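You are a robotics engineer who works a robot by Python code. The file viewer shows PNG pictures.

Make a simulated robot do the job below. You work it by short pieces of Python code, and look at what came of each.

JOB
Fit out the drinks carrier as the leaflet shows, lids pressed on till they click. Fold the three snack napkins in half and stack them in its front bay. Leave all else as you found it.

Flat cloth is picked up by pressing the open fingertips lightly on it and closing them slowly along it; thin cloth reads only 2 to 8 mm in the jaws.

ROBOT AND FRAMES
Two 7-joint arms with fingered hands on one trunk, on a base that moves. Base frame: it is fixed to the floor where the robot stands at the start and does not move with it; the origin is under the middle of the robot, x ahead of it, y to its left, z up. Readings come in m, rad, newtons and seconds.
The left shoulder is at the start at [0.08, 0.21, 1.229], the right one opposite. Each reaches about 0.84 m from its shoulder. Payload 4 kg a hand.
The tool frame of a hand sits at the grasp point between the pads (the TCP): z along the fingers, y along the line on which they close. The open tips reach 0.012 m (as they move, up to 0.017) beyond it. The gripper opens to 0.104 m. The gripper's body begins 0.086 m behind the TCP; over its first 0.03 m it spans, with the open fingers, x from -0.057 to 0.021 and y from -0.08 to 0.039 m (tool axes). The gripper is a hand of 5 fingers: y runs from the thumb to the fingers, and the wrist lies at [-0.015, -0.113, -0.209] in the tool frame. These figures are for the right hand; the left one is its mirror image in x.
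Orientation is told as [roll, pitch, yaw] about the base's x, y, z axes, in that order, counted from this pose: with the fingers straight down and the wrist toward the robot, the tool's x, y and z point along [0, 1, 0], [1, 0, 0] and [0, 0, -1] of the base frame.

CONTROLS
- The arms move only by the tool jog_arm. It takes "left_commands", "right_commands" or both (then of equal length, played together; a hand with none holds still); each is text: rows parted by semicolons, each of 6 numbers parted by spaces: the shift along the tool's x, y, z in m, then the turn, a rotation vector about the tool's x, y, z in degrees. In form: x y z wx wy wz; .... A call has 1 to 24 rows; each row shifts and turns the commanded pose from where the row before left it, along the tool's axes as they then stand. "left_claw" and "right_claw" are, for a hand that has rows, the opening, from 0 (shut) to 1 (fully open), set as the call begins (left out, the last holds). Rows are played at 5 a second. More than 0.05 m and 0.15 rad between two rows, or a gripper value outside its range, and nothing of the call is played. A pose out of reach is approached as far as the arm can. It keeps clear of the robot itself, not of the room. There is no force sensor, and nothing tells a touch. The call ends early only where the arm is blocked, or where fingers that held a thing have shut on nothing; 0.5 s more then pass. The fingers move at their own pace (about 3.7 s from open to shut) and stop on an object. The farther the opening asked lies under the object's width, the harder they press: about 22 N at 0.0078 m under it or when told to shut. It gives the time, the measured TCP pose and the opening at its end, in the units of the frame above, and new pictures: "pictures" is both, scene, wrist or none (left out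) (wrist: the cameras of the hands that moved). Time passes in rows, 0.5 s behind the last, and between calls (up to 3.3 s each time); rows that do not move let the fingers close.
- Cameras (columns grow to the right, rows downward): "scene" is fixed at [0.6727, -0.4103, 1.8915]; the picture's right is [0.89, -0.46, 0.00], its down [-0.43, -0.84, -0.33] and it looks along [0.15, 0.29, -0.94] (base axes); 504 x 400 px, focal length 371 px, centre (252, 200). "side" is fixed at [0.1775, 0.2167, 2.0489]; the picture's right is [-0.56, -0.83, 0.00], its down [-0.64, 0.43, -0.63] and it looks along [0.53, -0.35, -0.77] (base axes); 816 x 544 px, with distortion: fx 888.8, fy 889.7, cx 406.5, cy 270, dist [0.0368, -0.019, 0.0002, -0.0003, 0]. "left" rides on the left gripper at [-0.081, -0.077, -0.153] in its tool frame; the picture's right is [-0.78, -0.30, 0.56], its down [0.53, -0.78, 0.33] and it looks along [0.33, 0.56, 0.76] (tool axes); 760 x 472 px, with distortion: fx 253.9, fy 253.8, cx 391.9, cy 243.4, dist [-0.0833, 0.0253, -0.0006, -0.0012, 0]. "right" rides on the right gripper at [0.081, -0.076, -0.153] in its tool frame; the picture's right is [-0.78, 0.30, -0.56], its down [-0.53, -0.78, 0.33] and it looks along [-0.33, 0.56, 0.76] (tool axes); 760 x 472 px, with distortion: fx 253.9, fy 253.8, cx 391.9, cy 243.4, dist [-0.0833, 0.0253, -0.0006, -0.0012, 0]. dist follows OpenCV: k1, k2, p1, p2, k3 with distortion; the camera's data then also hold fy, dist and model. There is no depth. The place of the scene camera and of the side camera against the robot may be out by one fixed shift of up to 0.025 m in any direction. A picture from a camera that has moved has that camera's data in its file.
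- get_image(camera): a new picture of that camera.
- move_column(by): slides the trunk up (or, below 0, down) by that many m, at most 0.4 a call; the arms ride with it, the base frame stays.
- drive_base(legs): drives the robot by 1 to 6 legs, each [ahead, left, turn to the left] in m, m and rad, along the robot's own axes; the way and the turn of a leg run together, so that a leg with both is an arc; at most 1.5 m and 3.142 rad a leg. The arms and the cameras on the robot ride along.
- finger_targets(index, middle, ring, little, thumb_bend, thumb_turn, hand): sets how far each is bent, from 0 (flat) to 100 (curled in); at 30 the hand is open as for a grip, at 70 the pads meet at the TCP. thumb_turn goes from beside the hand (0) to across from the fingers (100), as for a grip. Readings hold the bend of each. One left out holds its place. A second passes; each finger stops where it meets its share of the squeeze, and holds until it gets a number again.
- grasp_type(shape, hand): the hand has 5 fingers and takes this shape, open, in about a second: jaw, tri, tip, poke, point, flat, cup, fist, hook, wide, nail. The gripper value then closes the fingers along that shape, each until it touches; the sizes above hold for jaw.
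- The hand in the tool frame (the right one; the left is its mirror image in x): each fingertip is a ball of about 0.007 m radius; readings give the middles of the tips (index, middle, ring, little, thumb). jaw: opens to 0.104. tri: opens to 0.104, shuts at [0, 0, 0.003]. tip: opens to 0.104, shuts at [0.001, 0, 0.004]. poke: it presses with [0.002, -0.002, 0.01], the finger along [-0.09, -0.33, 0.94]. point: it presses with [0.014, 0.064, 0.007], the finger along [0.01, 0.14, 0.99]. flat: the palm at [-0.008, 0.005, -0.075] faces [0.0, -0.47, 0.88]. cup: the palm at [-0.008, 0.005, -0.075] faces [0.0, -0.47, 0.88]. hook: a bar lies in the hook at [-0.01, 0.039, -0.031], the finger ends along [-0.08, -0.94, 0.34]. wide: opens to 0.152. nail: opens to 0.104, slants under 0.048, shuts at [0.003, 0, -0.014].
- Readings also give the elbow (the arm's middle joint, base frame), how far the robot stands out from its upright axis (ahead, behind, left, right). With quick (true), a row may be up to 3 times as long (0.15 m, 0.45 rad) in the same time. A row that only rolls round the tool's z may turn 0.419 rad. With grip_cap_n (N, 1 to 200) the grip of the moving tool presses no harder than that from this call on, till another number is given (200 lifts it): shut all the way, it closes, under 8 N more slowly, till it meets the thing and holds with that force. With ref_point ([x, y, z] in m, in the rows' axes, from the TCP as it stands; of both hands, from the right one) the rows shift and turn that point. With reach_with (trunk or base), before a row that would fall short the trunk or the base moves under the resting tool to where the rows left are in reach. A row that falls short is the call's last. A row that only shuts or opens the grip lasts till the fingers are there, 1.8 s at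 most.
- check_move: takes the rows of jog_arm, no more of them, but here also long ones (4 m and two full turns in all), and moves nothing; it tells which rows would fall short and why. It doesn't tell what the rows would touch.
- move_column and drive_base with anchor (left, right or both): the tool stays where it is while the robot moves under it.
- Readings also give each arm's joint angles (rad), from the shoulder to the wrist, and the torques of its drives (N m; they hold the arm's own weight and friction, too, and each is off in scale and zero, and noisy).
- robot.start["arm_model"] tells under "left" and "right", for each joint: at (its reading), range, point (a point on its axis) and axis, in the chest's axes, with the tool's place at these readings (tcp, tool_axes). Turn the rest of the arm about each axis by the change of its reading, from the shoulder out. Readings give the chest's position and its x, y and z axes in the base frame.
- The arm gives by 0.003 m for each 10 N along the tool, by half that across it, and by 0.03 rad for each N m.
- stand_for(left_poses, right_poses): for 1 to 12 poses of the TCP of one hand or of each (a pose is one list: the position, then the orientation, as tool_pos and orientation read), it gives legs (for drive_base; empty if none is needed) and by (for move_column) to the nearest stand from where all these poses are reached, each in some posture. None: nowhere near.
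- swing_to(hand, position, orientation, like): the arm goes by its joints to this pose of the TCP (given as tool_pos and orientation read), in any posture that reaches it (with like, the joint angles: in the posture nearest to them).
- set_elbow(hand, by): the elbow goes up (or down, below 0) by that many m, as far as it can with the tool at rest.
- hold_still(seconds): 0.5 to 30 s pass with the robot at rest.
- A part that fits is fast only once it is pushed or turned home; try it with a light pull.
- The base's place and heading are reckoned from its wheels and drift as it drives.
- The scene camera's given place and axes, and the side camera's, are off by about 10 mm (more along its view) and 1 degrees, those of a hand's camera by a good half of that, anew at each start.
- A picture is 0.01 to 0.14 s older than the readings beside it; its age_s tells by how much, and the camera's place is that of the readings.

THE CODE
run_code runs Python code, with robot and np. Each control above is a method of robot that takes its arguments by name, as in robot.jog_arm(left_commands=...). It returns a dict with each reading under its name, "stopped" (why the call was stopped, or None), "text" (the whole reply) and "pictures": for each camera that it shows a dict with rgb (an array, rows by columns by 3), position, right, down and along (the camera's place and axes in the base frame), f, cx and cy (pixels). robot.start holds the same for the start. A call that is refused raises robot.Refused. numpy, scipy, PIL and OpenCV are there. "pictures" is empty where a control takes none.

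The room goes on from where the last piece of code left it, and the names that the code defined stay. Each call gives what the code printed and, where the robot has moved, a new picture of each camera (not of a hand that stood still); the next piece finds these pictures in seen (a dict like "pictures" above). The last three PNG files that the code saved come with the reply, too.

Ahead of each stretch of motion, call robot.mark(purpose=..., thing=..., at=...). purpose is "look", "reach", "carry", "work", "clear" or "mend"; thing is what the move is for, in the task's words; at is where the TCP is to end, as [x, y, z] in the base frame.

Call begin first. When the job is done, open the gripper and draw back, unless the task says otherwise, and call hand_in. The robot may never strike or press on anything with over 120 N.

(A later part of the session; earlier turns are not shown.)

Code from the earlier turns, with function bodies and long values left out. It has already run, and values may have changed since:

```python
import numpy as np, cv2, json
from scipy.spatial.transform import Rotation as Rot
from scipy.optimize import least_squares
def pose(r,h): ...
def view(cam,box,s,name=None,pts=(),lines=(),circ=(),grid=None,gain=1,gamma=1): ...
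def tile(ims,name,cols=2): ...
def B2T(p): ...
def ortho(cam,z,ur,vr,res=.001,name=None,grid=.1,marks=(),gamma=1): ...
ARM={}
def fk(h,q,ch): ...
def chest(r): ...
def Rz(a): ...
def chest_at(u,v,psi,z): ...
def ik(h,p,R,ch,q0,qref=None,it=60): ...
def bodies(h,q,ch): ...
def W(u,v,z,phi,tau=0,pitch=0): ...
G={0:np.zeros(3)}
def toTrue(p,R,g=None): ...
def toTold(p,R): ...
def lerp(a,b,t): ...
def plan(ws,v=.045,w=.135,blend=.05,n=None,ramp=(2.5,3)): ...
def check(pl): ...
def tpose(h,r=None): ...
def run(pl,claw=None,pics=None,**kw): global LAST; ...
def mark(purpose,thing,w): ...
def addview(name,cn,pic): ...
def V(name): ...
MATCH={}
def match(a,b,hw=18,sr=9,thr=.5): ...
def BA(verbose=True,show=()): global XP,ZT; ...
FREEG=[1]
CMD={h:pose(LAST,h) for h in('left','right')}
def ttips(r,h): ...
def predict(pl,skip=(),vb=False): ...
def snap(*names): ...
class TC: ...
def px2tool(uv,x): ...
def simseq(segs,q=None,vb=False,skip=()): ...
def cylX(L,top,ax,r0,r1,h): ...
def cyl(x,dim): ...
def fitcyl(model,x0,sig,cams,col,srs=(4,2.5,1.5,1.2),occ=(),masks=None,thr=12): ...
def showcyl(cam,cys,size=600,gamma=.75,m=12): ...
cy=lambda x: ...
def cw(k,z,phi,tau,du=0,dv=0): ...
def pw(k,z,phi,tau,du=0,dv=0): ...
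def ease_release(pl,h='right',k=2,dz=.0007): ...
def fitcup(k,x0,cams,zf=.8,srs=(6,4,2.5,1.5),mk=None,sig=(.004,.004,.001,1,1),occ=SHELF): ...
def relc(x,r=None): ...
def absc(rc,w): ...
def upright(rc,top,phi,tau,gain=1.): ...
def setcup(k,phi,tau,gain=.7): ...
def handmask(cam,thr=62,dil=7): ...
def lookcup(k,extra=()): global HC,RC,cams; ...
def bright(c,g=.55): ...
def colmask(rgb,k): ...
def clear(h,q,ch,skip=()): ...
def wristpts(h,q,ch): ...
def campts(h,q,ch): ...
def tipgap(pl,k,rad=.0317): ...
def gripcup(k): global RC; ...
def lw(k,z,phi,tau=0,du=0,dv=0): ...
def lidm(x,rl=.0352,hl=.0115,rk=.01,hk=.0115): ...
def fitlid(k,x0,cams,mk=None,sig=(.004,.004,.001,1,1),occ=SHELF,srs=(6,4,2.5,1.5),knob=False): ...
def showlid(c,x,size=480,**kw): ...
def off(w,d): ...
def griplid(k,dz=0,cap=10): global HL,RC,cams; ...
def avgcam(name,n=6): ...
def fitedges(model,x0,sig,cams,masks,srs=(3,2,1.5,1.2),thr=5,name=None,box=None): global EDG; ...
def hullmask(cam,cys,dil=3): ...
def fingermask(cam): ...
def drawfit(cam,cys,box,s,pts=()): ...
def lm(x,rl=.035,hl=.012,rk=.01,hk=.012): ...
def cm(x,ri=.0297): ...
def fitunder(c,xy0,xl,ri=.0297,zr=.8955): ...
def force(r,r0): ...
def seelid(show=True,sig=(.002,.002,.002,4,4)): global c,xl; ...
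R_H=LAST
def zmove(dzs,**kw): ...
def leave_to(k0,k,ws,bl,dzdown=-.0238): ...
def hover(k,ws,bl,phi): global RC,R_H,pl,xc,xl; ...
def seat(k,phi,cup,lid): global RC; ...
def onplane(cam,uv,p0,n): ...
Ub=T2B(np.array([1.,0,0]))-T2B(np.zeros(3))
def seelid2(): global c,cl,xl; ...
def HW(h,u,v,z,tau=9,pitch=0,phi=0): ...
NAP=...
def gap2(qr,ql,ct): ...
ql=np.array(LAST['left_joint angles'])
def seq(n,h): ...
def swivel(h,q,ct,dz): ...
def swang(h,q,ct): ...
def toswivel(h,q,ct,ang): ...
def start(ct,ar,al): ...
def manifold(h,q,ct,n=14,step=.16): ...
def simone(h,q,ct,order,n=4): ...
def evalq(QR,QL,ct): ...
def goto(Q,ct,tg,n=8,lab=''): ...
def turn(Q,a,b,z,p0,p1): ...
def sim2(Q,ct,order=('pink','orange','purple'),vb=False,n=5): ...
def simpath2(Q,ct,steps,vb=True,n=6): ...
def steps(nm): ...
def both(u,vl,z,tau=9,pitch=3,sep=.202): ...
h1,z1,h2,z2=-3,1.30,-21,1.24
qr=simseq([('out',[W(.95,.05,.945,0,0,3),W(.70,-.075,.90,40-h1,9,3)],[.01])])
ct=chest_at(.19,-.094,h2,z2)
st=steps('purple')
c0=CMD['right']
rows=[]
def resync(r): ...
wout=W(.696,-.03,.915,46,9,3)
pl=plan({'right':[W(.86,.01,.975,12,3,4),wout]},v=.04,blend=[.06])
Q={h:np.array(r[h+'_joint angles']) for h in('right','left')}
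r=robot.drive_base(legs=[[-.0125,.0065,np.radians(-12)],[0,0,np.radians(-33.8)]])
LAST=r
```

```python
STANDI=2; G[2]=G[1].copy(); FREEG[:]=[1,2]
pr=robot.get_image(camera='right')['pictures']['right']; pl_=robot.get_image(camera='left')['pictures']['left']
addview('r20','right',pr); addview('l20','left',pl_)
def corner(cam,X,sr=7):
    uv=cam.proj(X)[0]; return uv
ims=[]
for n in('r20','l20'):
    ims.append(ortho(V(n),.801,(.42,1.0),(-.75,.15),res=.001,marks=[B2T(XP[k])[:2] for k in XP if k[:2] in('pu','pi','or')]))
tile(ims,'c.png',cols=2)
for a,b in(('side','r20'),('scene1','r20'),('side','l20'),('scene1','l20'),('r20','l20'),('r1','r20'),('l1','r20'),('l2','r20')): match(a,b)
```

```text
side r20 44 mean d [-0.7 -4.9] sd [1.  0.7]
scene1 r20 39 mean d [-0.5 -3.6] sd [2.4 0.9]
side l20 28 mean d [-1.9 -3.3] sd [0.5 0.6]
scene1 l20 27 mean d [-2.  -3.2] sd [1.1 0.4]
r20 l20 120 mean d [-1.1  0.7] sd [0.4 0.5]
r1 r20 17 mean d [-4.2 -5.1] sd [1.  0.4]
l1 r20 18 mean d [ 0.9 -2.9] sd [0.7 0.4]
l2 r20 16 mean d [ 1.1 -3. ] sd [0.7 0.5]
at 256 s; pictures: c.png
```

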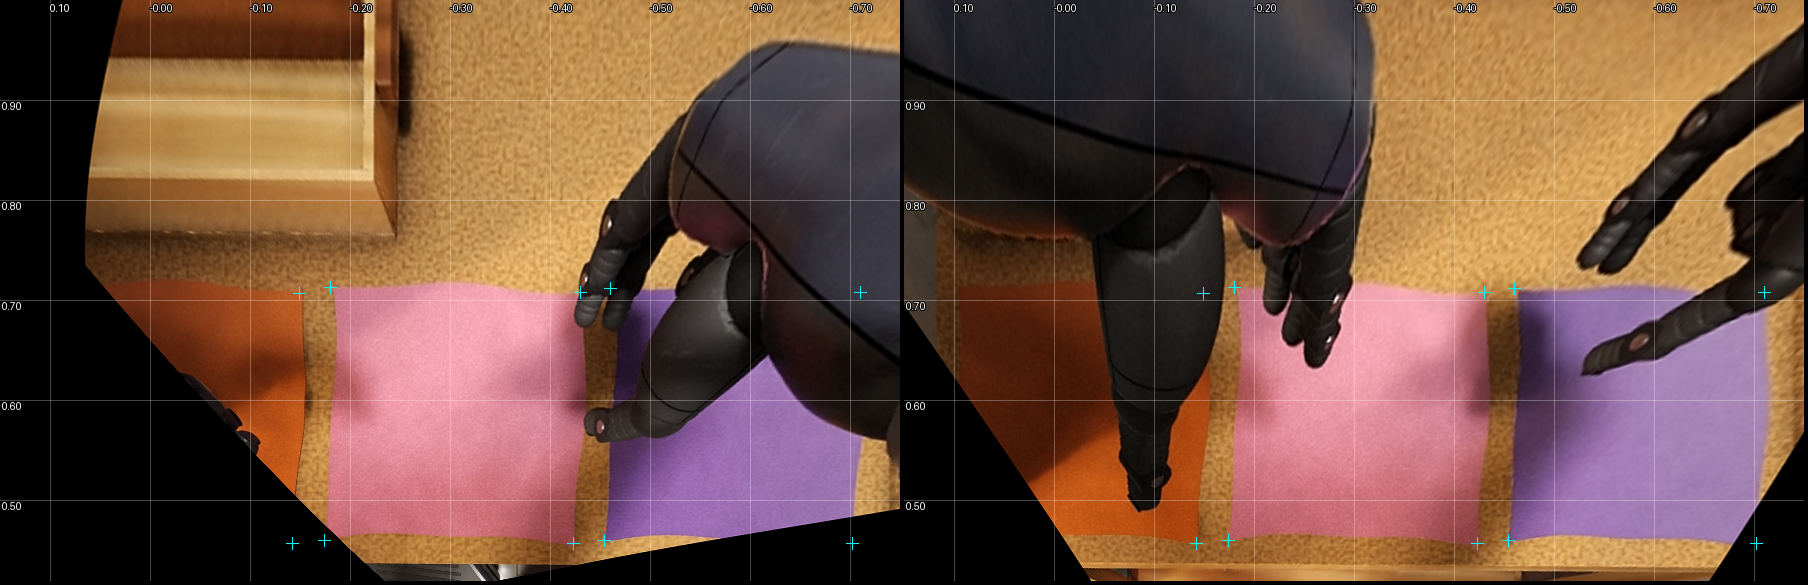

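```python
BA(verbose=True)
def napmask(rgb,nm):
    im=cv2.GaussianBlur(rgb,(0,0),.7).astype(float)+3; r_,g_,b_=im[...,0],im[...,1],im[...,2]
    if nm=='pink': return (b_>g_*.93)&(r_>b_*1.15)&(r_>g_*1.25)
    if nm=='purple': return (b_>g_*1.2)&(b_>r_*.95)&(r_>g_*1.08)
    return (r_>g_*1.9)&(g_>b_*1.5)
def napedges(cam,nm,ur=(.42,.76),vr=(-.75,.15)):
    im=np.array(ortho(cam,.801,ur,vr,res=.001,grid=0)); m=napmask(im,nm); n,lab,st,_=cv2.connectedComponentsWithStats(m.astype('u1')); m=lab==(1+st[1:,4].argmax())
    us=ur[1]-(np.arange(m.shape[0])+.5)*.001; vs=vr[1]-(np.arange(m.shape[1])+.5)*.001; cols=np.where(m.sum(0)>150)[0]; out=[]
    for j in cols[np.linspace(8,len(cols)-9,9).astype(int)]:
        i=np.where(m[:,j])[0]; out.append((round(vs[j],3),round(us[i[-1]],3),round(us[i[0]],3),round((us[i[-1]]+us[i[0]])/2,4)))
    j=np.where(m[np.argmin(abs(us-.586))])[0]; print(nm,'v edges at mid',round(vs[j[0]],4),round(vs[j[-1]],4)); print(np.array(out).T)
cs=avgcam('scene',3)
for cam in (V('r20'),V('l20'),V('scene1')): napedges(cam,'pink')
print(B2T(toTrue(*chest(LAST))[0]))
```

```text
Traceback (most recent call last):
  File "code126", line 1, in <module>
    BA(verbose=True)
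    ~~^^^^^^^^^^^^^^
  File "code18", line 11, in BA
    names=list(pts); cams=list(CORR); hv=[n for n,v in VIEWS.items() if v[0] in('left','right') and (any(n in m for m in MATCH) or any(n in o for o in pts.values()))]
                                                                                                                                                       ^^^^^^^^^^
AttributeError: 'list' object has no attribute 'values'
at 256 s; pictures: none, as the robot has not moved
```

```python
def solveG(pairs,st):
    def f(g):
        G[st]=g; out=[]
        for a,b in pairs:
            if (a,b) not in MATCH: continue
            M=MATCH[a,b]; A=np.array([V(a).onz(x,.8).reshape(-1) for x in M[:,:2]]); Bc=V(b); Bq=np.array([Bc.onz(x,.8).reshape(-1) for x in M[:,2:4]]); out.append(((A-Bq)[:,:2]/.0005/max(1,np.sqrt(len(M)/20))).ravel())
        return np.concatenate(out)
    o=least_squares(f,G[st].copy(),loss='soft_l1',x_scale=.001); G[st]=o.x; print('G',np.round(o.x,4),'res',np.round(np.median(abs(f(o.x)))*.5,2))
solveG([('side','r20'),('scene1','r20'),('side','l20'),('scene1','l20'),('l1','r20'),('l2','r20')],2)
def napmask(rgb,nm):
    im=cv2.GaussianBlur(rgb,(0,0),.7).astype(float)+3; r_,g_,b_=im[...,0],im[...,1],im[...,2]
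    if nm=='pink': return (b_>g_*.93)&(r_>b_*1.15)&(r_>g_*1.25)
    if nm=='purple': return (b_>g_*1.2)&(b_>r_*.95)&(r_>g_*1.08)
    return (r_>g_*1.9)&(g_>b_*1.5)
def napedges(cam,nm,ur=(.42,.76),vr=(-.75,.15)):
    im=np.array(ortho(cam,.801,ur,vr,res=.001,grid=0)); m=napmask(im,nm); n,lab,st,_=cv2.connectedComponentsWithStats(m.astype('u1')); m=lab==(1+st[1:,4].argmax())
    us=ur[1]-(np.arange(m.shape[0])+.5)*.001; vs=vr[1]-(np.arange(m.shape[1])+.5)*.001; cols=np.where(m.sum(0)>150)[0]; out=[]
    for j in cols[np.linspace(8,len(cols)-9,9).astype(int)]:
        i=np.where(m[:,j])[0]; out.append((round(vs[j],3),round(us[i[-1]],3),round(us[i[0]],3),round((us[i[-1]]+us[i[0]])/2,4)))
    j=np.where(m[np.argmin(abs(us-.586))])[0]; print(nm,'v edges at mid',round(vs[j[0]],4),round(vs[j[-1]],4)); print(np.array(out).T)
for cam in (V('r20'),V('l20'),V('scene1')): napedges(cam,'pink')
print(B2T(toTrue(*chest(LAST))[0]))
for a,b in(('side','r20'),('side','l20'),('r20','l20')): match(a,b)
```

```text
G [ 0.002  -0.0014  0.0053] res 0.26
pink v edges at mid -0.1805 -0.4345
[[-0.191  -0.218  -0.248  -0.275  -0.304  -0.332  -0.362  -0.389  -0.418 ]
 [ 0.464   0.468   0.468   0.466   0.466   0.466   0.466   0.462   0.458 ]
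 [ 0.712   0.712   0.712   0.716   0.716   0.714   0.71    0.706   0.706 ]
 [ 0.5875  0.5895  0.59    0.591   0.591   0.59    0.5875  0.5845  0.5815]]
pink v edges at mid -0.1815 -0.4315
[[-0.192  -0.22   -0.249  -0.276  -0.306  -0.334  -0.362  -0.39   -0.42  ]
 [ 0.464   0.468   0.468   0.466   0.466   0.466   0.464   0.462   0.458 ]
 [ 0.71    0.69    0.66    0.696   0.716   0.712   0.708   0.706   0.704 ]
 [ 0.5865  0.5785  0.5635  0.5815  0.5905  0.589   0.5865  0.584   0.581 ]]
pink v edges at mid -0.1805 -0.4315
[[-0.191  -0.214  -0.237  -0.26   -0.282  -0.306  -0.328  -0.352  -0.374 ]
 [ 0.464   0.468   0.468   0.468   0.466   0.466   0.466   0.474   0.548 ]
 [ 0.712   0.712   0.712   0.714   0.716   0.716   0.714   0.71    0.708 ]
 [ 0.588   0.5895  0.59    0.5905  0.591   0.591   0.59    0.592   0.6275]]
[ 0.1884485  -0.09581729  1.2988    ]
side r20 45 mean d [ 0.6 -0.3] sd [0.4 0.2]
side l20 30 mean d [-0.6  0.1] sd [0.3 0.2]
r20 l20 115 mean d [-1.1  0.7] sd [0.4 0.5]
at 256 s; pictures: none, as the robot has not moved
```

```python
def carry_cmd(b0,b1):
    Q=Rz(b1[2]-b0[2])
    for h in CMD: CMD[h]=(Q@(CMD[h][0]-[b0[0],b0[1],0])+[b1[0],b1[1],0],Q@CMD[h][1])
carry_cmd([.2204,.0029,1.133],LAST['robot x, y, heading']); resync(LAST)
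NAP['pink']=dict(left=(.5885,-.205),right=(.583,-.408))
robot.mark(purpose='reach',thing='pink napkin',at=[round(float(x),4) for x in toTold(*HW('right',.583,-.408,.815,9,3))[0]])
r=robot.grasp_type(shape='tri',hand='left'); LAST=r; print(r['left_fingertips'],r['left_bend']); resync(r)
def predict2(pl,skip=('carrier',),vb=False):
    ct=toTrue(*chest(LAST)); Q={h:np.array(LAST[h+'_joint angles']) for h in ARM}; n=len(next(iter(pl.values()))); cl={h:(9,) for h in pl}; worst=0; gap=(9,); cg=9; dm={h:0 for h in pl}
    for i in range(n):
        for h in pl:
            Q[h],e=ik(h,*toTrue(*pl[h][i]),ct,Q[h]); worst=max(worst,e); cl[h]=min(cl[h],clear(h,Q[h],ct,skip)+(i,)); ps=fk(h,Q[h],ct)[2]; dm[h]=max(dm[h],np.linalg.norm(ps[5]-ps[1]))
        gap=min(gap,gap2(Q['right'],Q['left'],ct)+(i,)); a=campts('right',Q['right'],ct); b=campts('left',Q['left'],ct); cg=min(cg,np.linalg.norm(a[:,None]-b[None],axis=2).min())
        if vb: print(i,*[np.round(B2T(toTrue(*pl[h][i])[0]),3) for h in pl],round(float(np.linalg.norm(pl['left'][i][0]-pl['right'][i][0])),4))
    for h in pl: print(h,'rows',n,'dmax',round(dm[h],3),'q',np.round(Q[h],2),'elb',np.round(B2T(fk(h,Q[h],ct)[2][3]),2),cl[h])
    print('ikerr',round(worst,4),'gap',gap,'cams',round(cg,3))
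pl=plan({h:[HW(h,*NAP['pink'][h],.86,9,3),HW(h,*NAP['pink'][h],.828,9,3)] for h in('left','right')},v=.035,blend=.02); predict2(pl,vb=True); check(pl)
```

```text
right moved [ 0.0021 -0.0013  0.0019] [ 0.03  0.18 -0.36]
left moved [ 0.0012 -0.0003 -0.    ] [ 0.04  0.11 -0.04]
[[-0.0088, 0.0581, 0.0028], [0.0086, 0.0587, 0.0041], [0.0248, -0.0077, -0.0515], [0.0371, -0.0089, -0.0557], [0.0002, -0.0585, 0.0022]] [31.0, 30.0, 93.0, 93.0, 30.0, 97.0]
right moved [ 0.0022 -0.0009  0.002 ] [-0.08  0.14 -0.36]
left moved [ 0.001   0.0001 -0.    ] [ 0.04  0.11 -0.04]
0 [ 0.485 -0.175  0.942] [ 0.573 -0.406  0.913] 0.2497
1 [ 0.494 -0.177  0.935] [ 0.575 -0.406  0.906] 0.2443
2 [ 0.511 -0.182  0.922] [ 0.577 -0.407  0.894] 0.2358
3 [ 0.527 -0.187  0.909] [ 0.579 -0.407  0.882] 0.2279
4 [ 0.543 -0.192  0.896] [ 0.581 -0.408  0.87 ] 0.2207
5 [ 0.559 -0.196  0.883] [ 0.582 -0.408  0.858] 0.214
6 [ 0.576 -0.201  0.87 ] [ 0.583 -0.408  0.846] 0.2082
7 [ 0.588 -0.205  0.85 ] [ 0.583 -0.408  0.836] 0.2038
8 [ 0.588 -0.205  0.833] [ 0.583 -0.408  0.83 ] 0.2031
9 [ 0.588 -0.205  0.828] [ 0.583 -0.408  0.828] 0.2031
left rows 10 dmax 0.419 q [-0.57  0.13 -0.35  1.47 -0.52 -1.14  1.2 ] elb [0.31 0.1  1.  ] (0.051, 'elbow', 'cab', 6)
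right rows 10 dmax 0.376 q [ 0.03 -0.08  0.41  1.66  0.55 -1.08 -0.62] elb [ 0.2 -0.3  1. ] (0.06, 'elbow', 'counter', 0)
ikerr 0.0 gap (0.032, 'cam', 'cam', 8) cams 0.04
every row is in reach
left fingertips at the last pose, as now bent (base frame): [[0.675, 0.08, 0.829], [0.669, 0.095, 0.826], [0.597, 0.089, 0.875], [0.589, 0.099, 0.877], [0.566, 0.038, 0.823]]
right fingertips at the last pose, as now bent (base frame): [[0.724, -0.104, 0.828], [0.731, -0.12, 0.826], [0.705, -0.159, 0.879], [0.708, -0.17, 0.885], [0.671, -0.137, 0.825]]
at 257 s; pictures: scene, side
```

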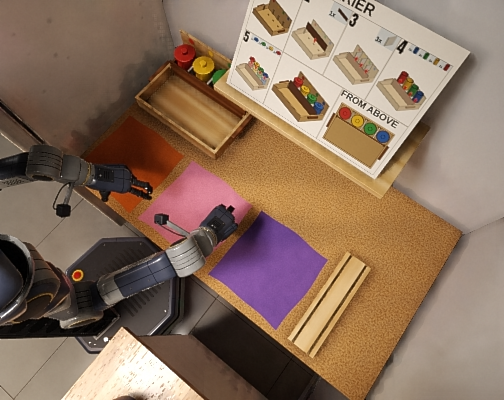

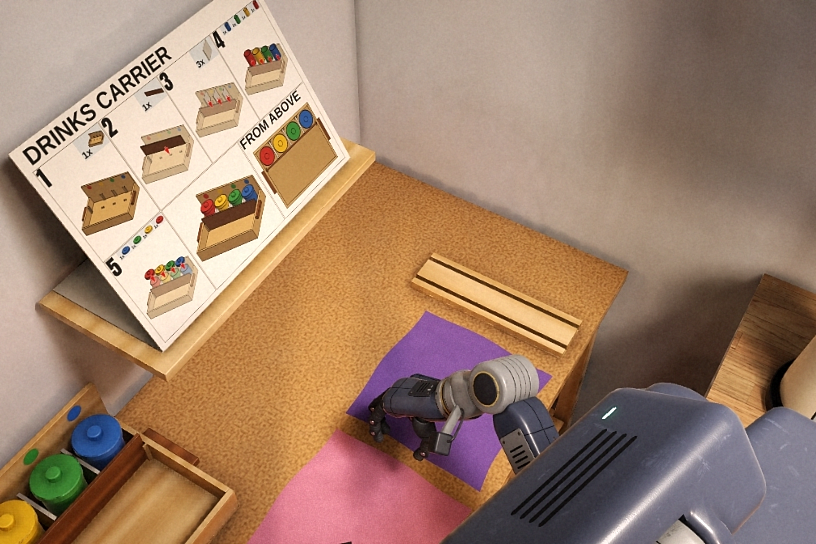

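```python
r=run(pl,claw={'right':.45,'left':.45},pics='wrist'); R0_=r
for h in('left','right'): print(h,np.round(B2T(ttips(r,h))[[0,1,4]],4).tolist(),r[h+'_joint torques'])
```

```text
left t 259.1 uvz [ 0.5893 -0.2051  0.8282] err mm [ 0.8 -0.1  0.2] deg [-0.1  -0.02 -0.1 ] grip 0.0466 q [-0.57  0.13 -0.35  1.48 -0.52 -1.14  1.2 ] elb [0.31 0.1  1.  ] chest z 1.2988
right t 259.1 uvz [ 0.5846 -0.4098  0.8297] err mm [ 1.6 -1.8  1.7] deg [-0.01  0.16 -0.47] grip 0.0464 q [ 0.04 -0.08  0.41  1.67  0.55 -1.08 -0.61] elb [ 0.2  -0.29  1.  ] chest z 1.2988
left [[0.6201, -0.2144, 0.8267], [0.6196, -0.1978, 0.825], [0.5577, -0.2062, 0.8233]] [-0.96, 6.51, -0.83, 7.28, -0.64, 0.48, -0.2]
right [[0.6149, -0.4011, 0.8282], [0.6148, -0.4189, 0.8256], [0.554, -0.4085, 0.8248]] [-0.67, 4.18, -0.32, 6.52, 0.39, 0.58, 0.12]
at 259 s; pictures: scene, right, left, side
```

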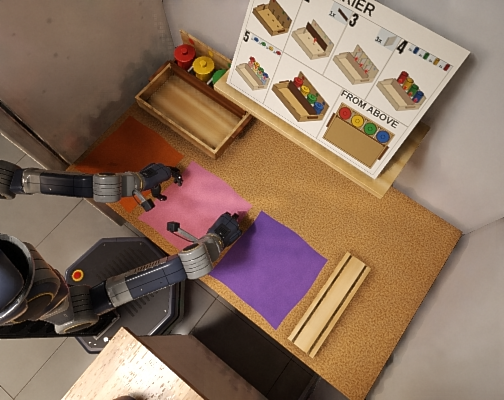

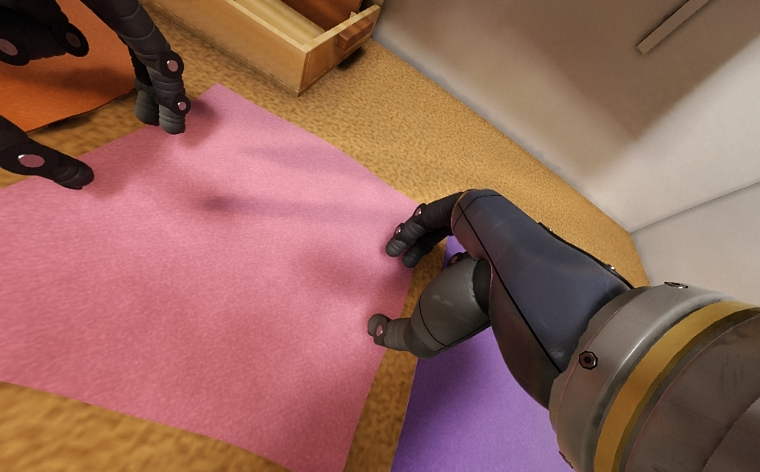

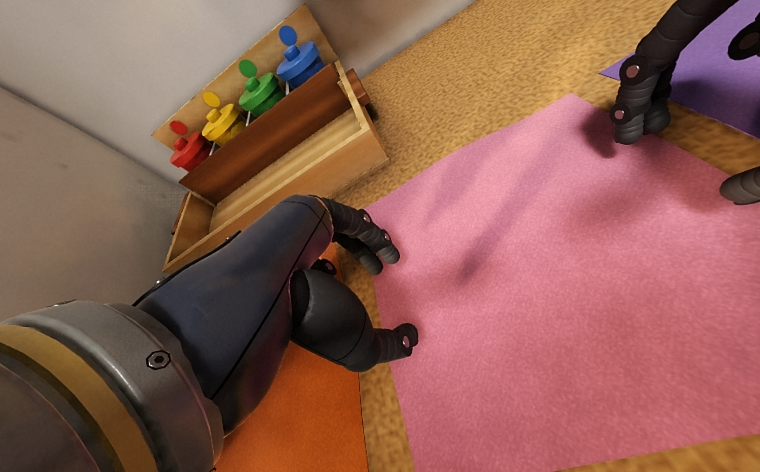

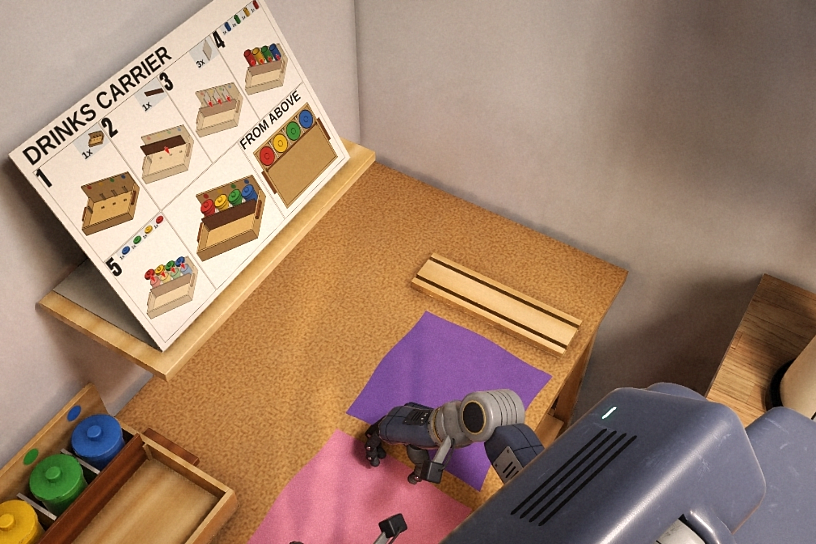

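```python
def force2(r,r0,h):
    ct=toTrue(*chest(r)); q=np.array(r[h+'_joint angles']); p,R,ps,ax=fk(h,q,ct); J=np.array([np.cross(ax[i],p-ps[i]) for i in range(7)])
    dt=np.array(r[h+'_joint torques'])-np.array(r0[h+'_joint torques']); return np.round(B2T(np.linalg.lstsq(J,dt,rcond=None)[0])-B2T(np.zeros(3)),1)
def errs(h):
    m=toTrue(*pose(LAST,h)); k=toTrue(*CMD[h]); return k[0]-m[0]
ERR={h:errs(h) for h in('left','right')}
def HC_(h,*a,**k): w=HW(h,*a,**k); return w[0]+ERR[h],w[1]
pl=plan({h:[HC_(h,*NAP['pink'][h],.811,9,1.3)] for h in('left','right')},v=.007,ramp=(1.5,2.5)); predict2(pl)
r=run(pl,pics='wrist')
for h in('left','right'): print(h,np.round(B2T(ttips(r,h))[[0,1,4]],4).tolist(),force2(r,R0_,h))
```

```text
left rows 5 dmax 0.43 q [-0.56  0.14 -0.34  1.42 -0.49 -1.1   1.2 ] elb [0.31 0.1  1.  ] (0.051, 'elbow', 'cab', 0)
right rows 5 dmax 0.389 q [ 0.03 -0.07  0.4   1.6   0.54 -1.06 -0.63] elb [ 0.21 -0.3   1.  ] (0.061, 'elbow', 'counter', 0)
ikerr 0.0 gap (0.031, 'cam', 'cam', 2) cams 0.039
left t 260.5 uvz [ 0.589  -0.2053  0.8128] err mm [ 1.2 -0.4  2. ] deg [-0.11 -0.03 -0.17] grip 0.0475 q [-0.56  0.13 -0.34  1.43 -0.49 -1.1   1.19] elb [0.31 0.1  1.  ] chest z 1.2989
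right t 260.5 uvz [ 0.5828 -0.4077  0.8124] err mm [ 1.4 -1.5  3.1] deg [-0.12 -0.03 -0.45] grip 0.0466 q [ 0.03 -0.07  0.4   1.62  0.53 -1.06 -0.62] elb [ 0.2  -0.29  1.  ] chest z 1.2989
left [[0.6196, -0.2148, 0.8104], [0.6183, -0.1968, 0.8095], [0.5573, -0.2062, 0.8088]] [ 0.7 -2.2 -5. ]
right [[0.613, -0.3989, 0.8101], [0.6129, -0.4167, 0.8075], [0.552, -0.4066, 0.8083]] [ 0.2  0.6 -2.3]
at 260 s; pictures: scene, right, left, side
```

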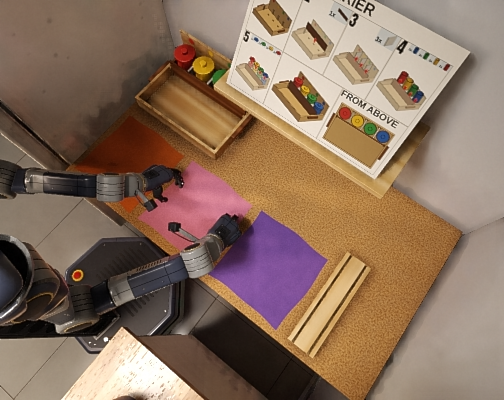

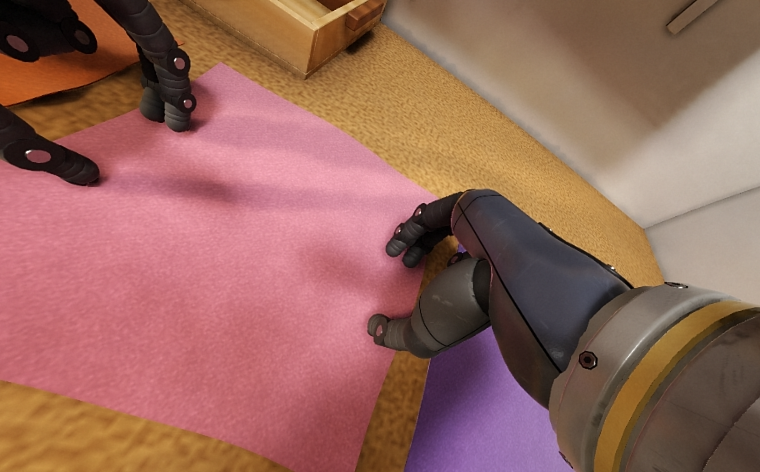

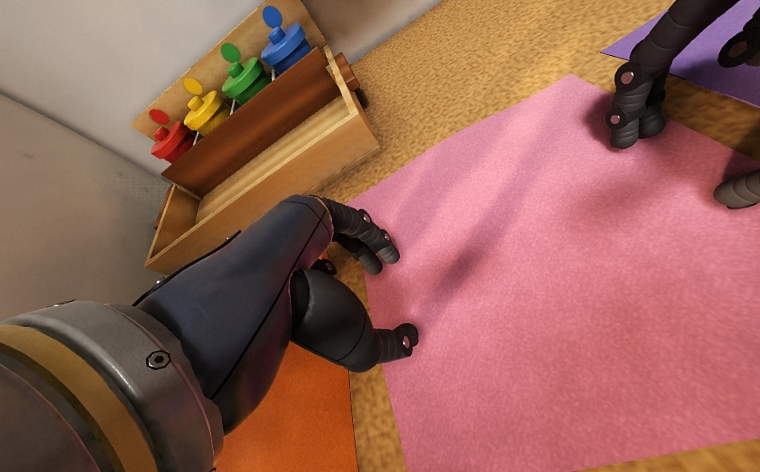

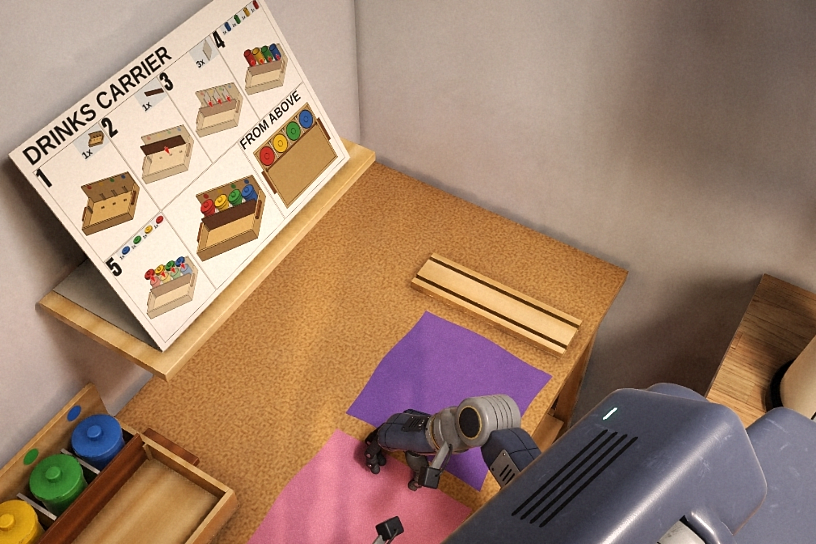

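```python
def mark2(purpose,thing,w): mark(purpose,thing,w)
mark('work','pink napkin',HW('right',*NAP['pink']['right'],.8125,9,1.3))
r=run({h:[CMD[h]]*8 for h in('left','right')},claw={'left':0,'right':0},grip_cap_n=10,pics='wrist')
for h in('left','right'): print(h,r[h+'_fingertips'],r[h+'_bend'],force2(r,R0_,h))
cr,cl=snap('right','left')
tile([view(cr,(300,180,500,380),4.5,gamma=.7),view(cl,(290,180,490,380),4.5,gamma=.7)],'c.png',cols=2)
```

```text
left t 265.4 uvz [ 0.5879 -0.206   0.8114] err mm [ 0.1 -1.1  0.6] deg [-0.11  0.08 -0.23] grip 0.0015 q [-0.56  0.13 -0.34  1.43 -0.49 -1.1   1.2 ] elb [0.31 0.1  1.  ] chest z 1.2988
right t 265.4 uvz [ 0.5825 -0.4082  0.8113] err mm [ 1.1 -2.   2. ] deg [-0.01  0.08 -0.45] grip 0.0048 q [ 0.04 -0.07  0.4   1.61  0.53 -1.06 -0.62] elb [ 0.2  -0.29  1.  ] chest z 1.2988
left [[-0.0072, 0.0, 0.0037], [0.0085, 0.0182, 0.0025], [0.0251, -0.0053, -0.066], [0.0374, -0.0061, -0.0698], [0.002, 0.0014, 0.0009]] [71.0, 62.0, 100.0, 100.0, 70.0, 100.0] [ 2.4  0.2 -3.5]
right [[0.0091, -0.0003, 0.0034], [-0.0085, 0.0161, 0.0018], [-0.025, -0.0055, -0.0647], [-0.0374, -0.0053, -0.07], [-0.0007, -0.0028, 0.0011]] [71.0, 64.0, 100.0, 100.0, 72.0, 100.0] [ 2.1 -0.7 -3.3]
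at 265 s; pictures: scene, right, left, side, c.png
```

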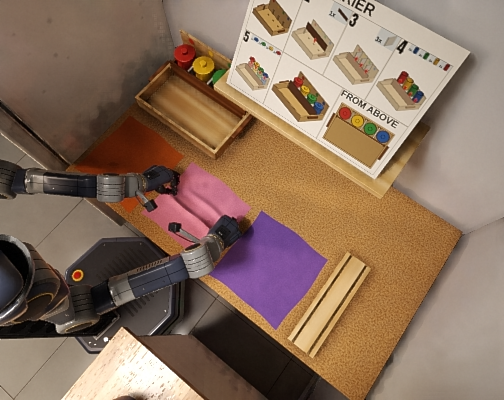

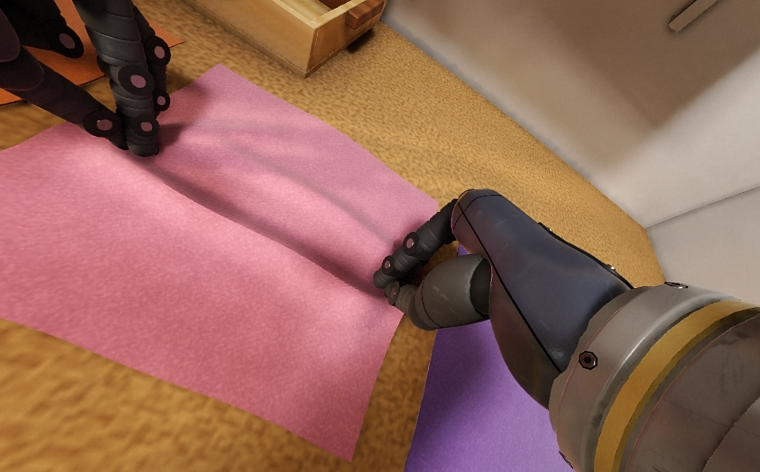

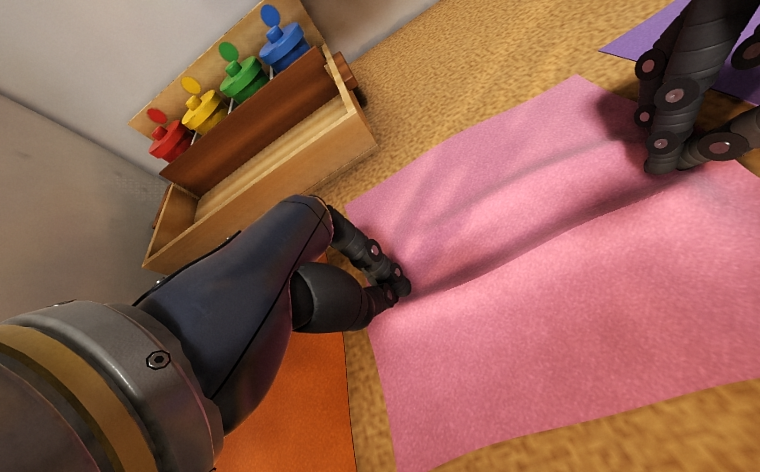

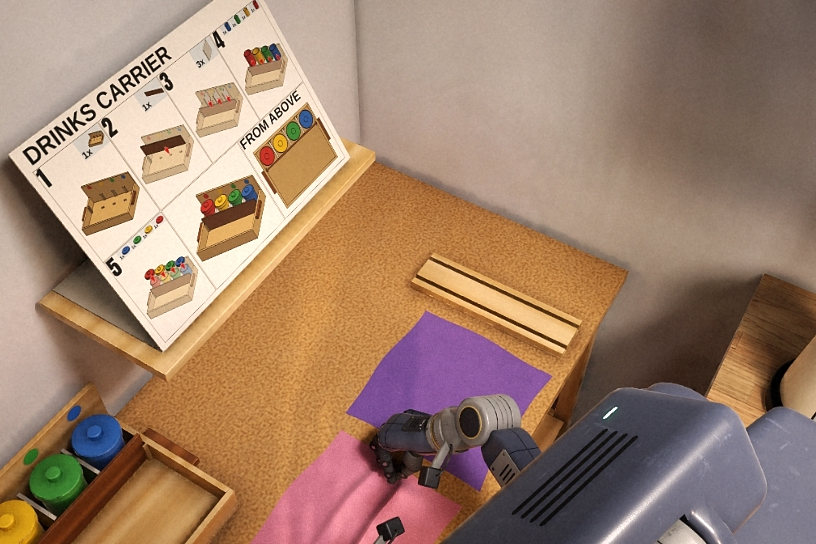

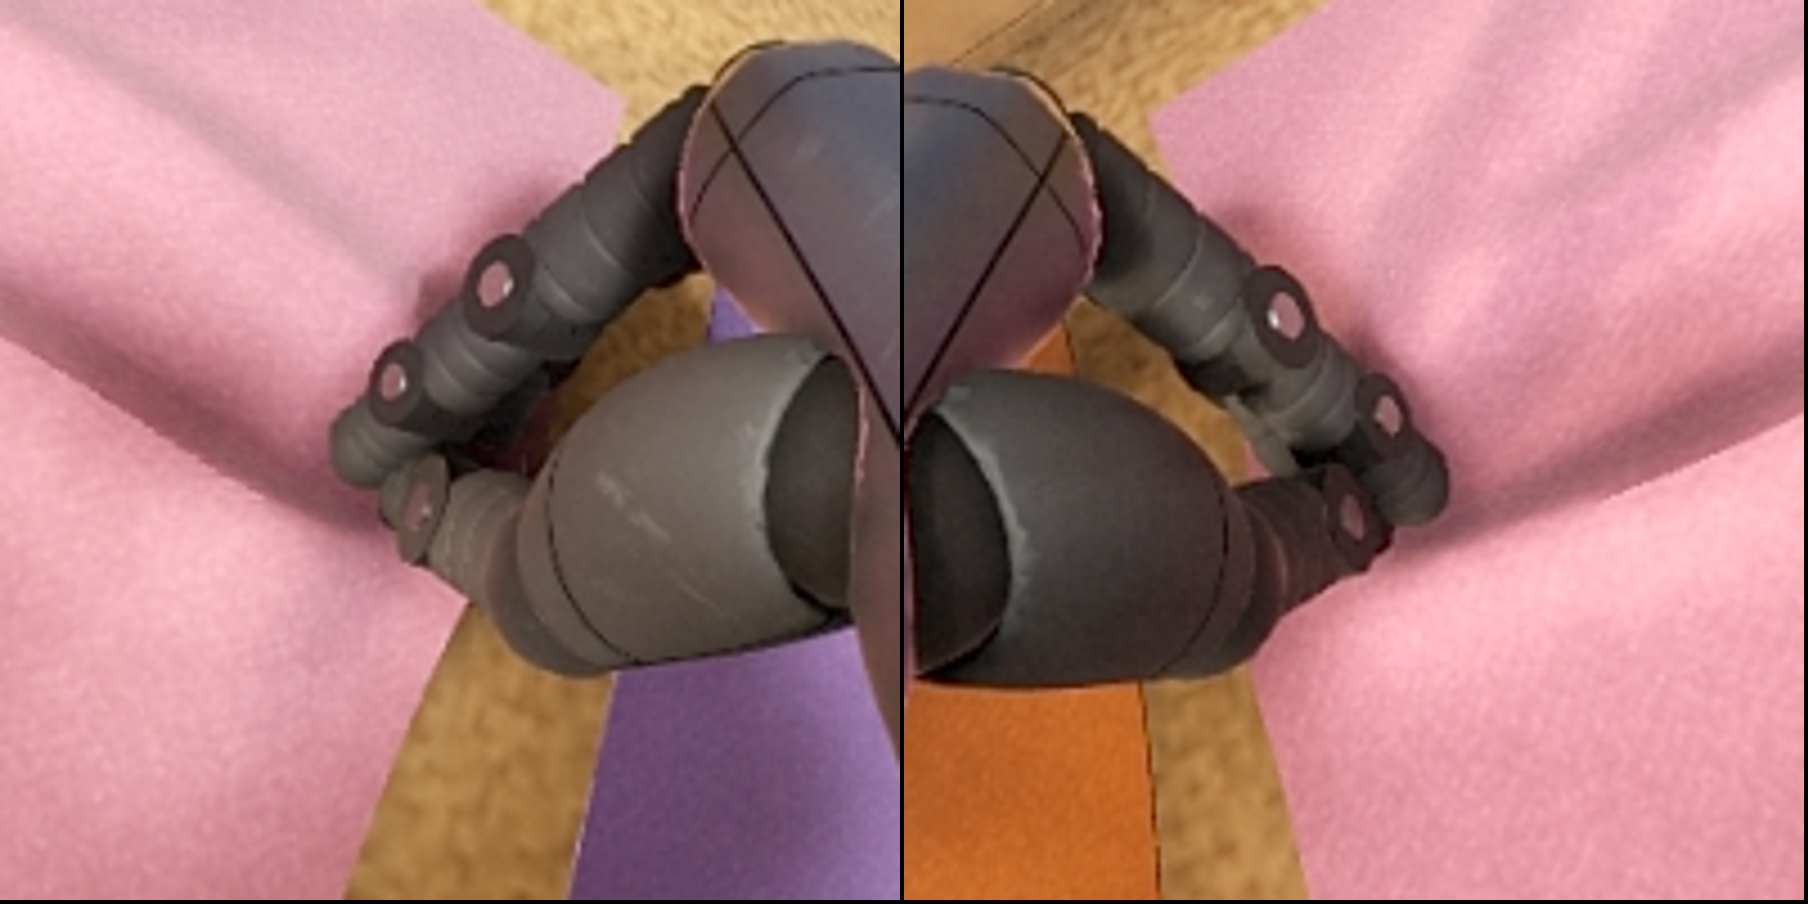

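```python
cs,cd=avgcam('scene',3),avgcam('side',3)
mk_=[B2T(XP[k])[:2] for k in XP if k[:2]=='pi']
tile([ortho(c_,.801,(.42,.76),(-.48,-.13),res=.0007,marks=mk_) for c_ in (cr,cl,cs)],'c.png',cols=3)
tile([view(cr,(60,40,240,200),5,gamma=.7),view(cl,(580,70,760,230),5,gamma=.7)],'d.png',cols=2)
```

```text
frame diff 0.8219295634920635
frame diff 2.442365166041907
at 265 s; pictures: c.png, d.png
```

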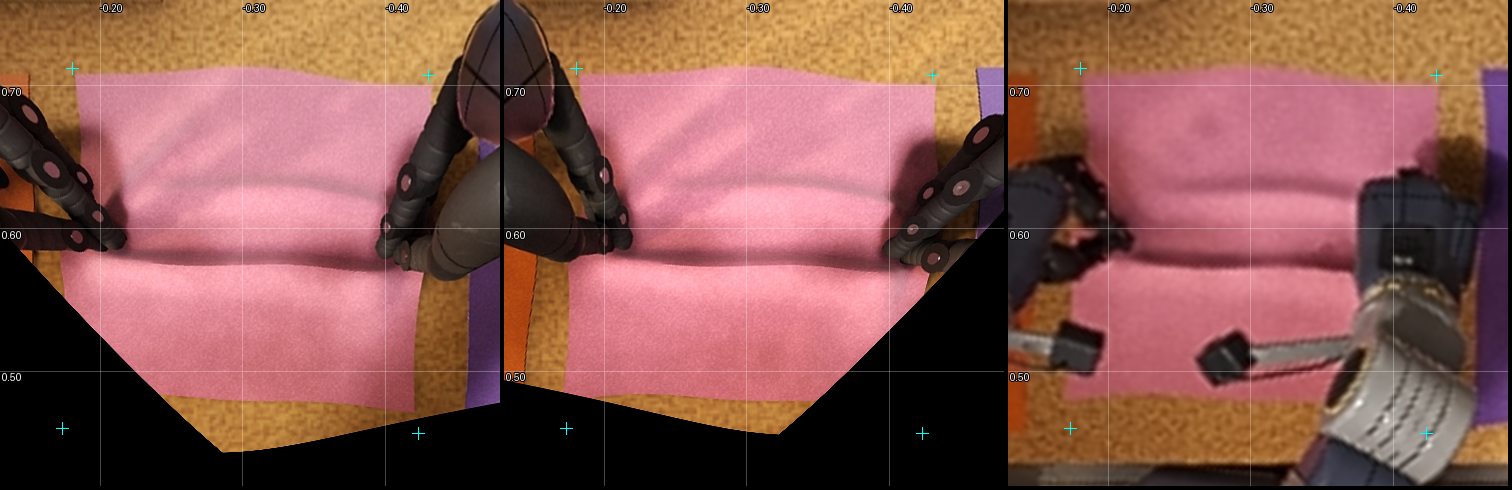

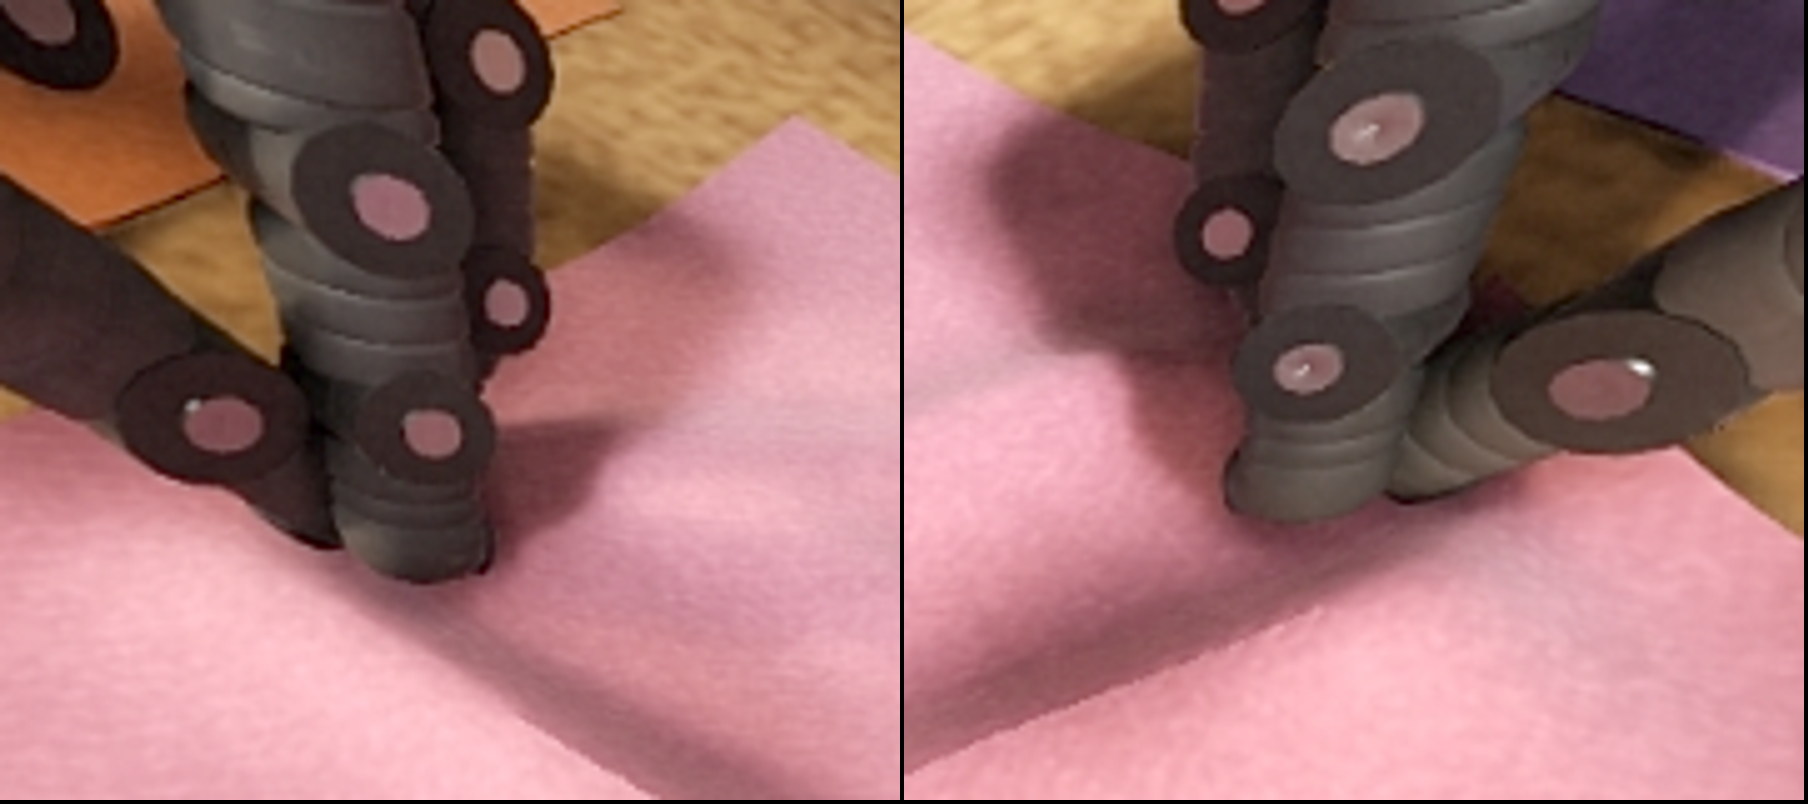

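```python
mark('carry','pink napkin',HW('right',.885,-.174,.828,9,20))
r=run({h:[(CMD[h][0]+[0,0,d],CMD[h][1]) for d in(.003,.009,.017,.025,.03)] for h in('left','right')},pics='wrist')
for h in('left','right'): print(h,r[h+'_fingertips'],r[h+'_bend'],force2(r,R0_,h))
```

```text
left t 266.9 uvz [ 0.5885 -0.2048  0.8406] err mm [ 0.8  0.1 -0.2] deg [-0.11  0.2  -0.23] grip 0.0013 q [-0.56  0.14 -0.34  1.52 -0.47 -1.19  1.14] elb [0.31 0.1  1.  ] chest z 1.2988
right t 266.9 uvz [ 0.5836 -0.4083  0.8402] err mm [ 2.3 -2.1  0.9] deg [-0.12  0.08 -0.45] grip 0.0 q [ 0.04 -0.06  0.4   1.7   0.5  -1.15 -0.57] elb [ 0.21 -0.29  1.  ] chest z 1.2988
left [[-0.0082, 0.0017, 0.003], [0.0085, 0.0182, 0.0025], [0.0251, -0.0053, -0.066], [0.0374, -0.0061, -0.0698], [0.0031, 0.0043, 0.001]] [71.0, 62.0, 100.0, 100.0, 70.0, 100.0] [ 2.9 -3.2 -2.6]
right [[0.0093, 0.0013, 0.004], [-0.0084, 0.015, 0.0031], [-0.0254, -0.0073, -0.0583], [-0.0359, -0.008, -0.0657], [-0.0017, -0.004, 0.0014]] [70.0, 64.0, 98.0, 98.0, 70.0, 100.0] [ 3.3 -1.3 -2.4]
at 267 s; pictures: scene, right, left, side
```

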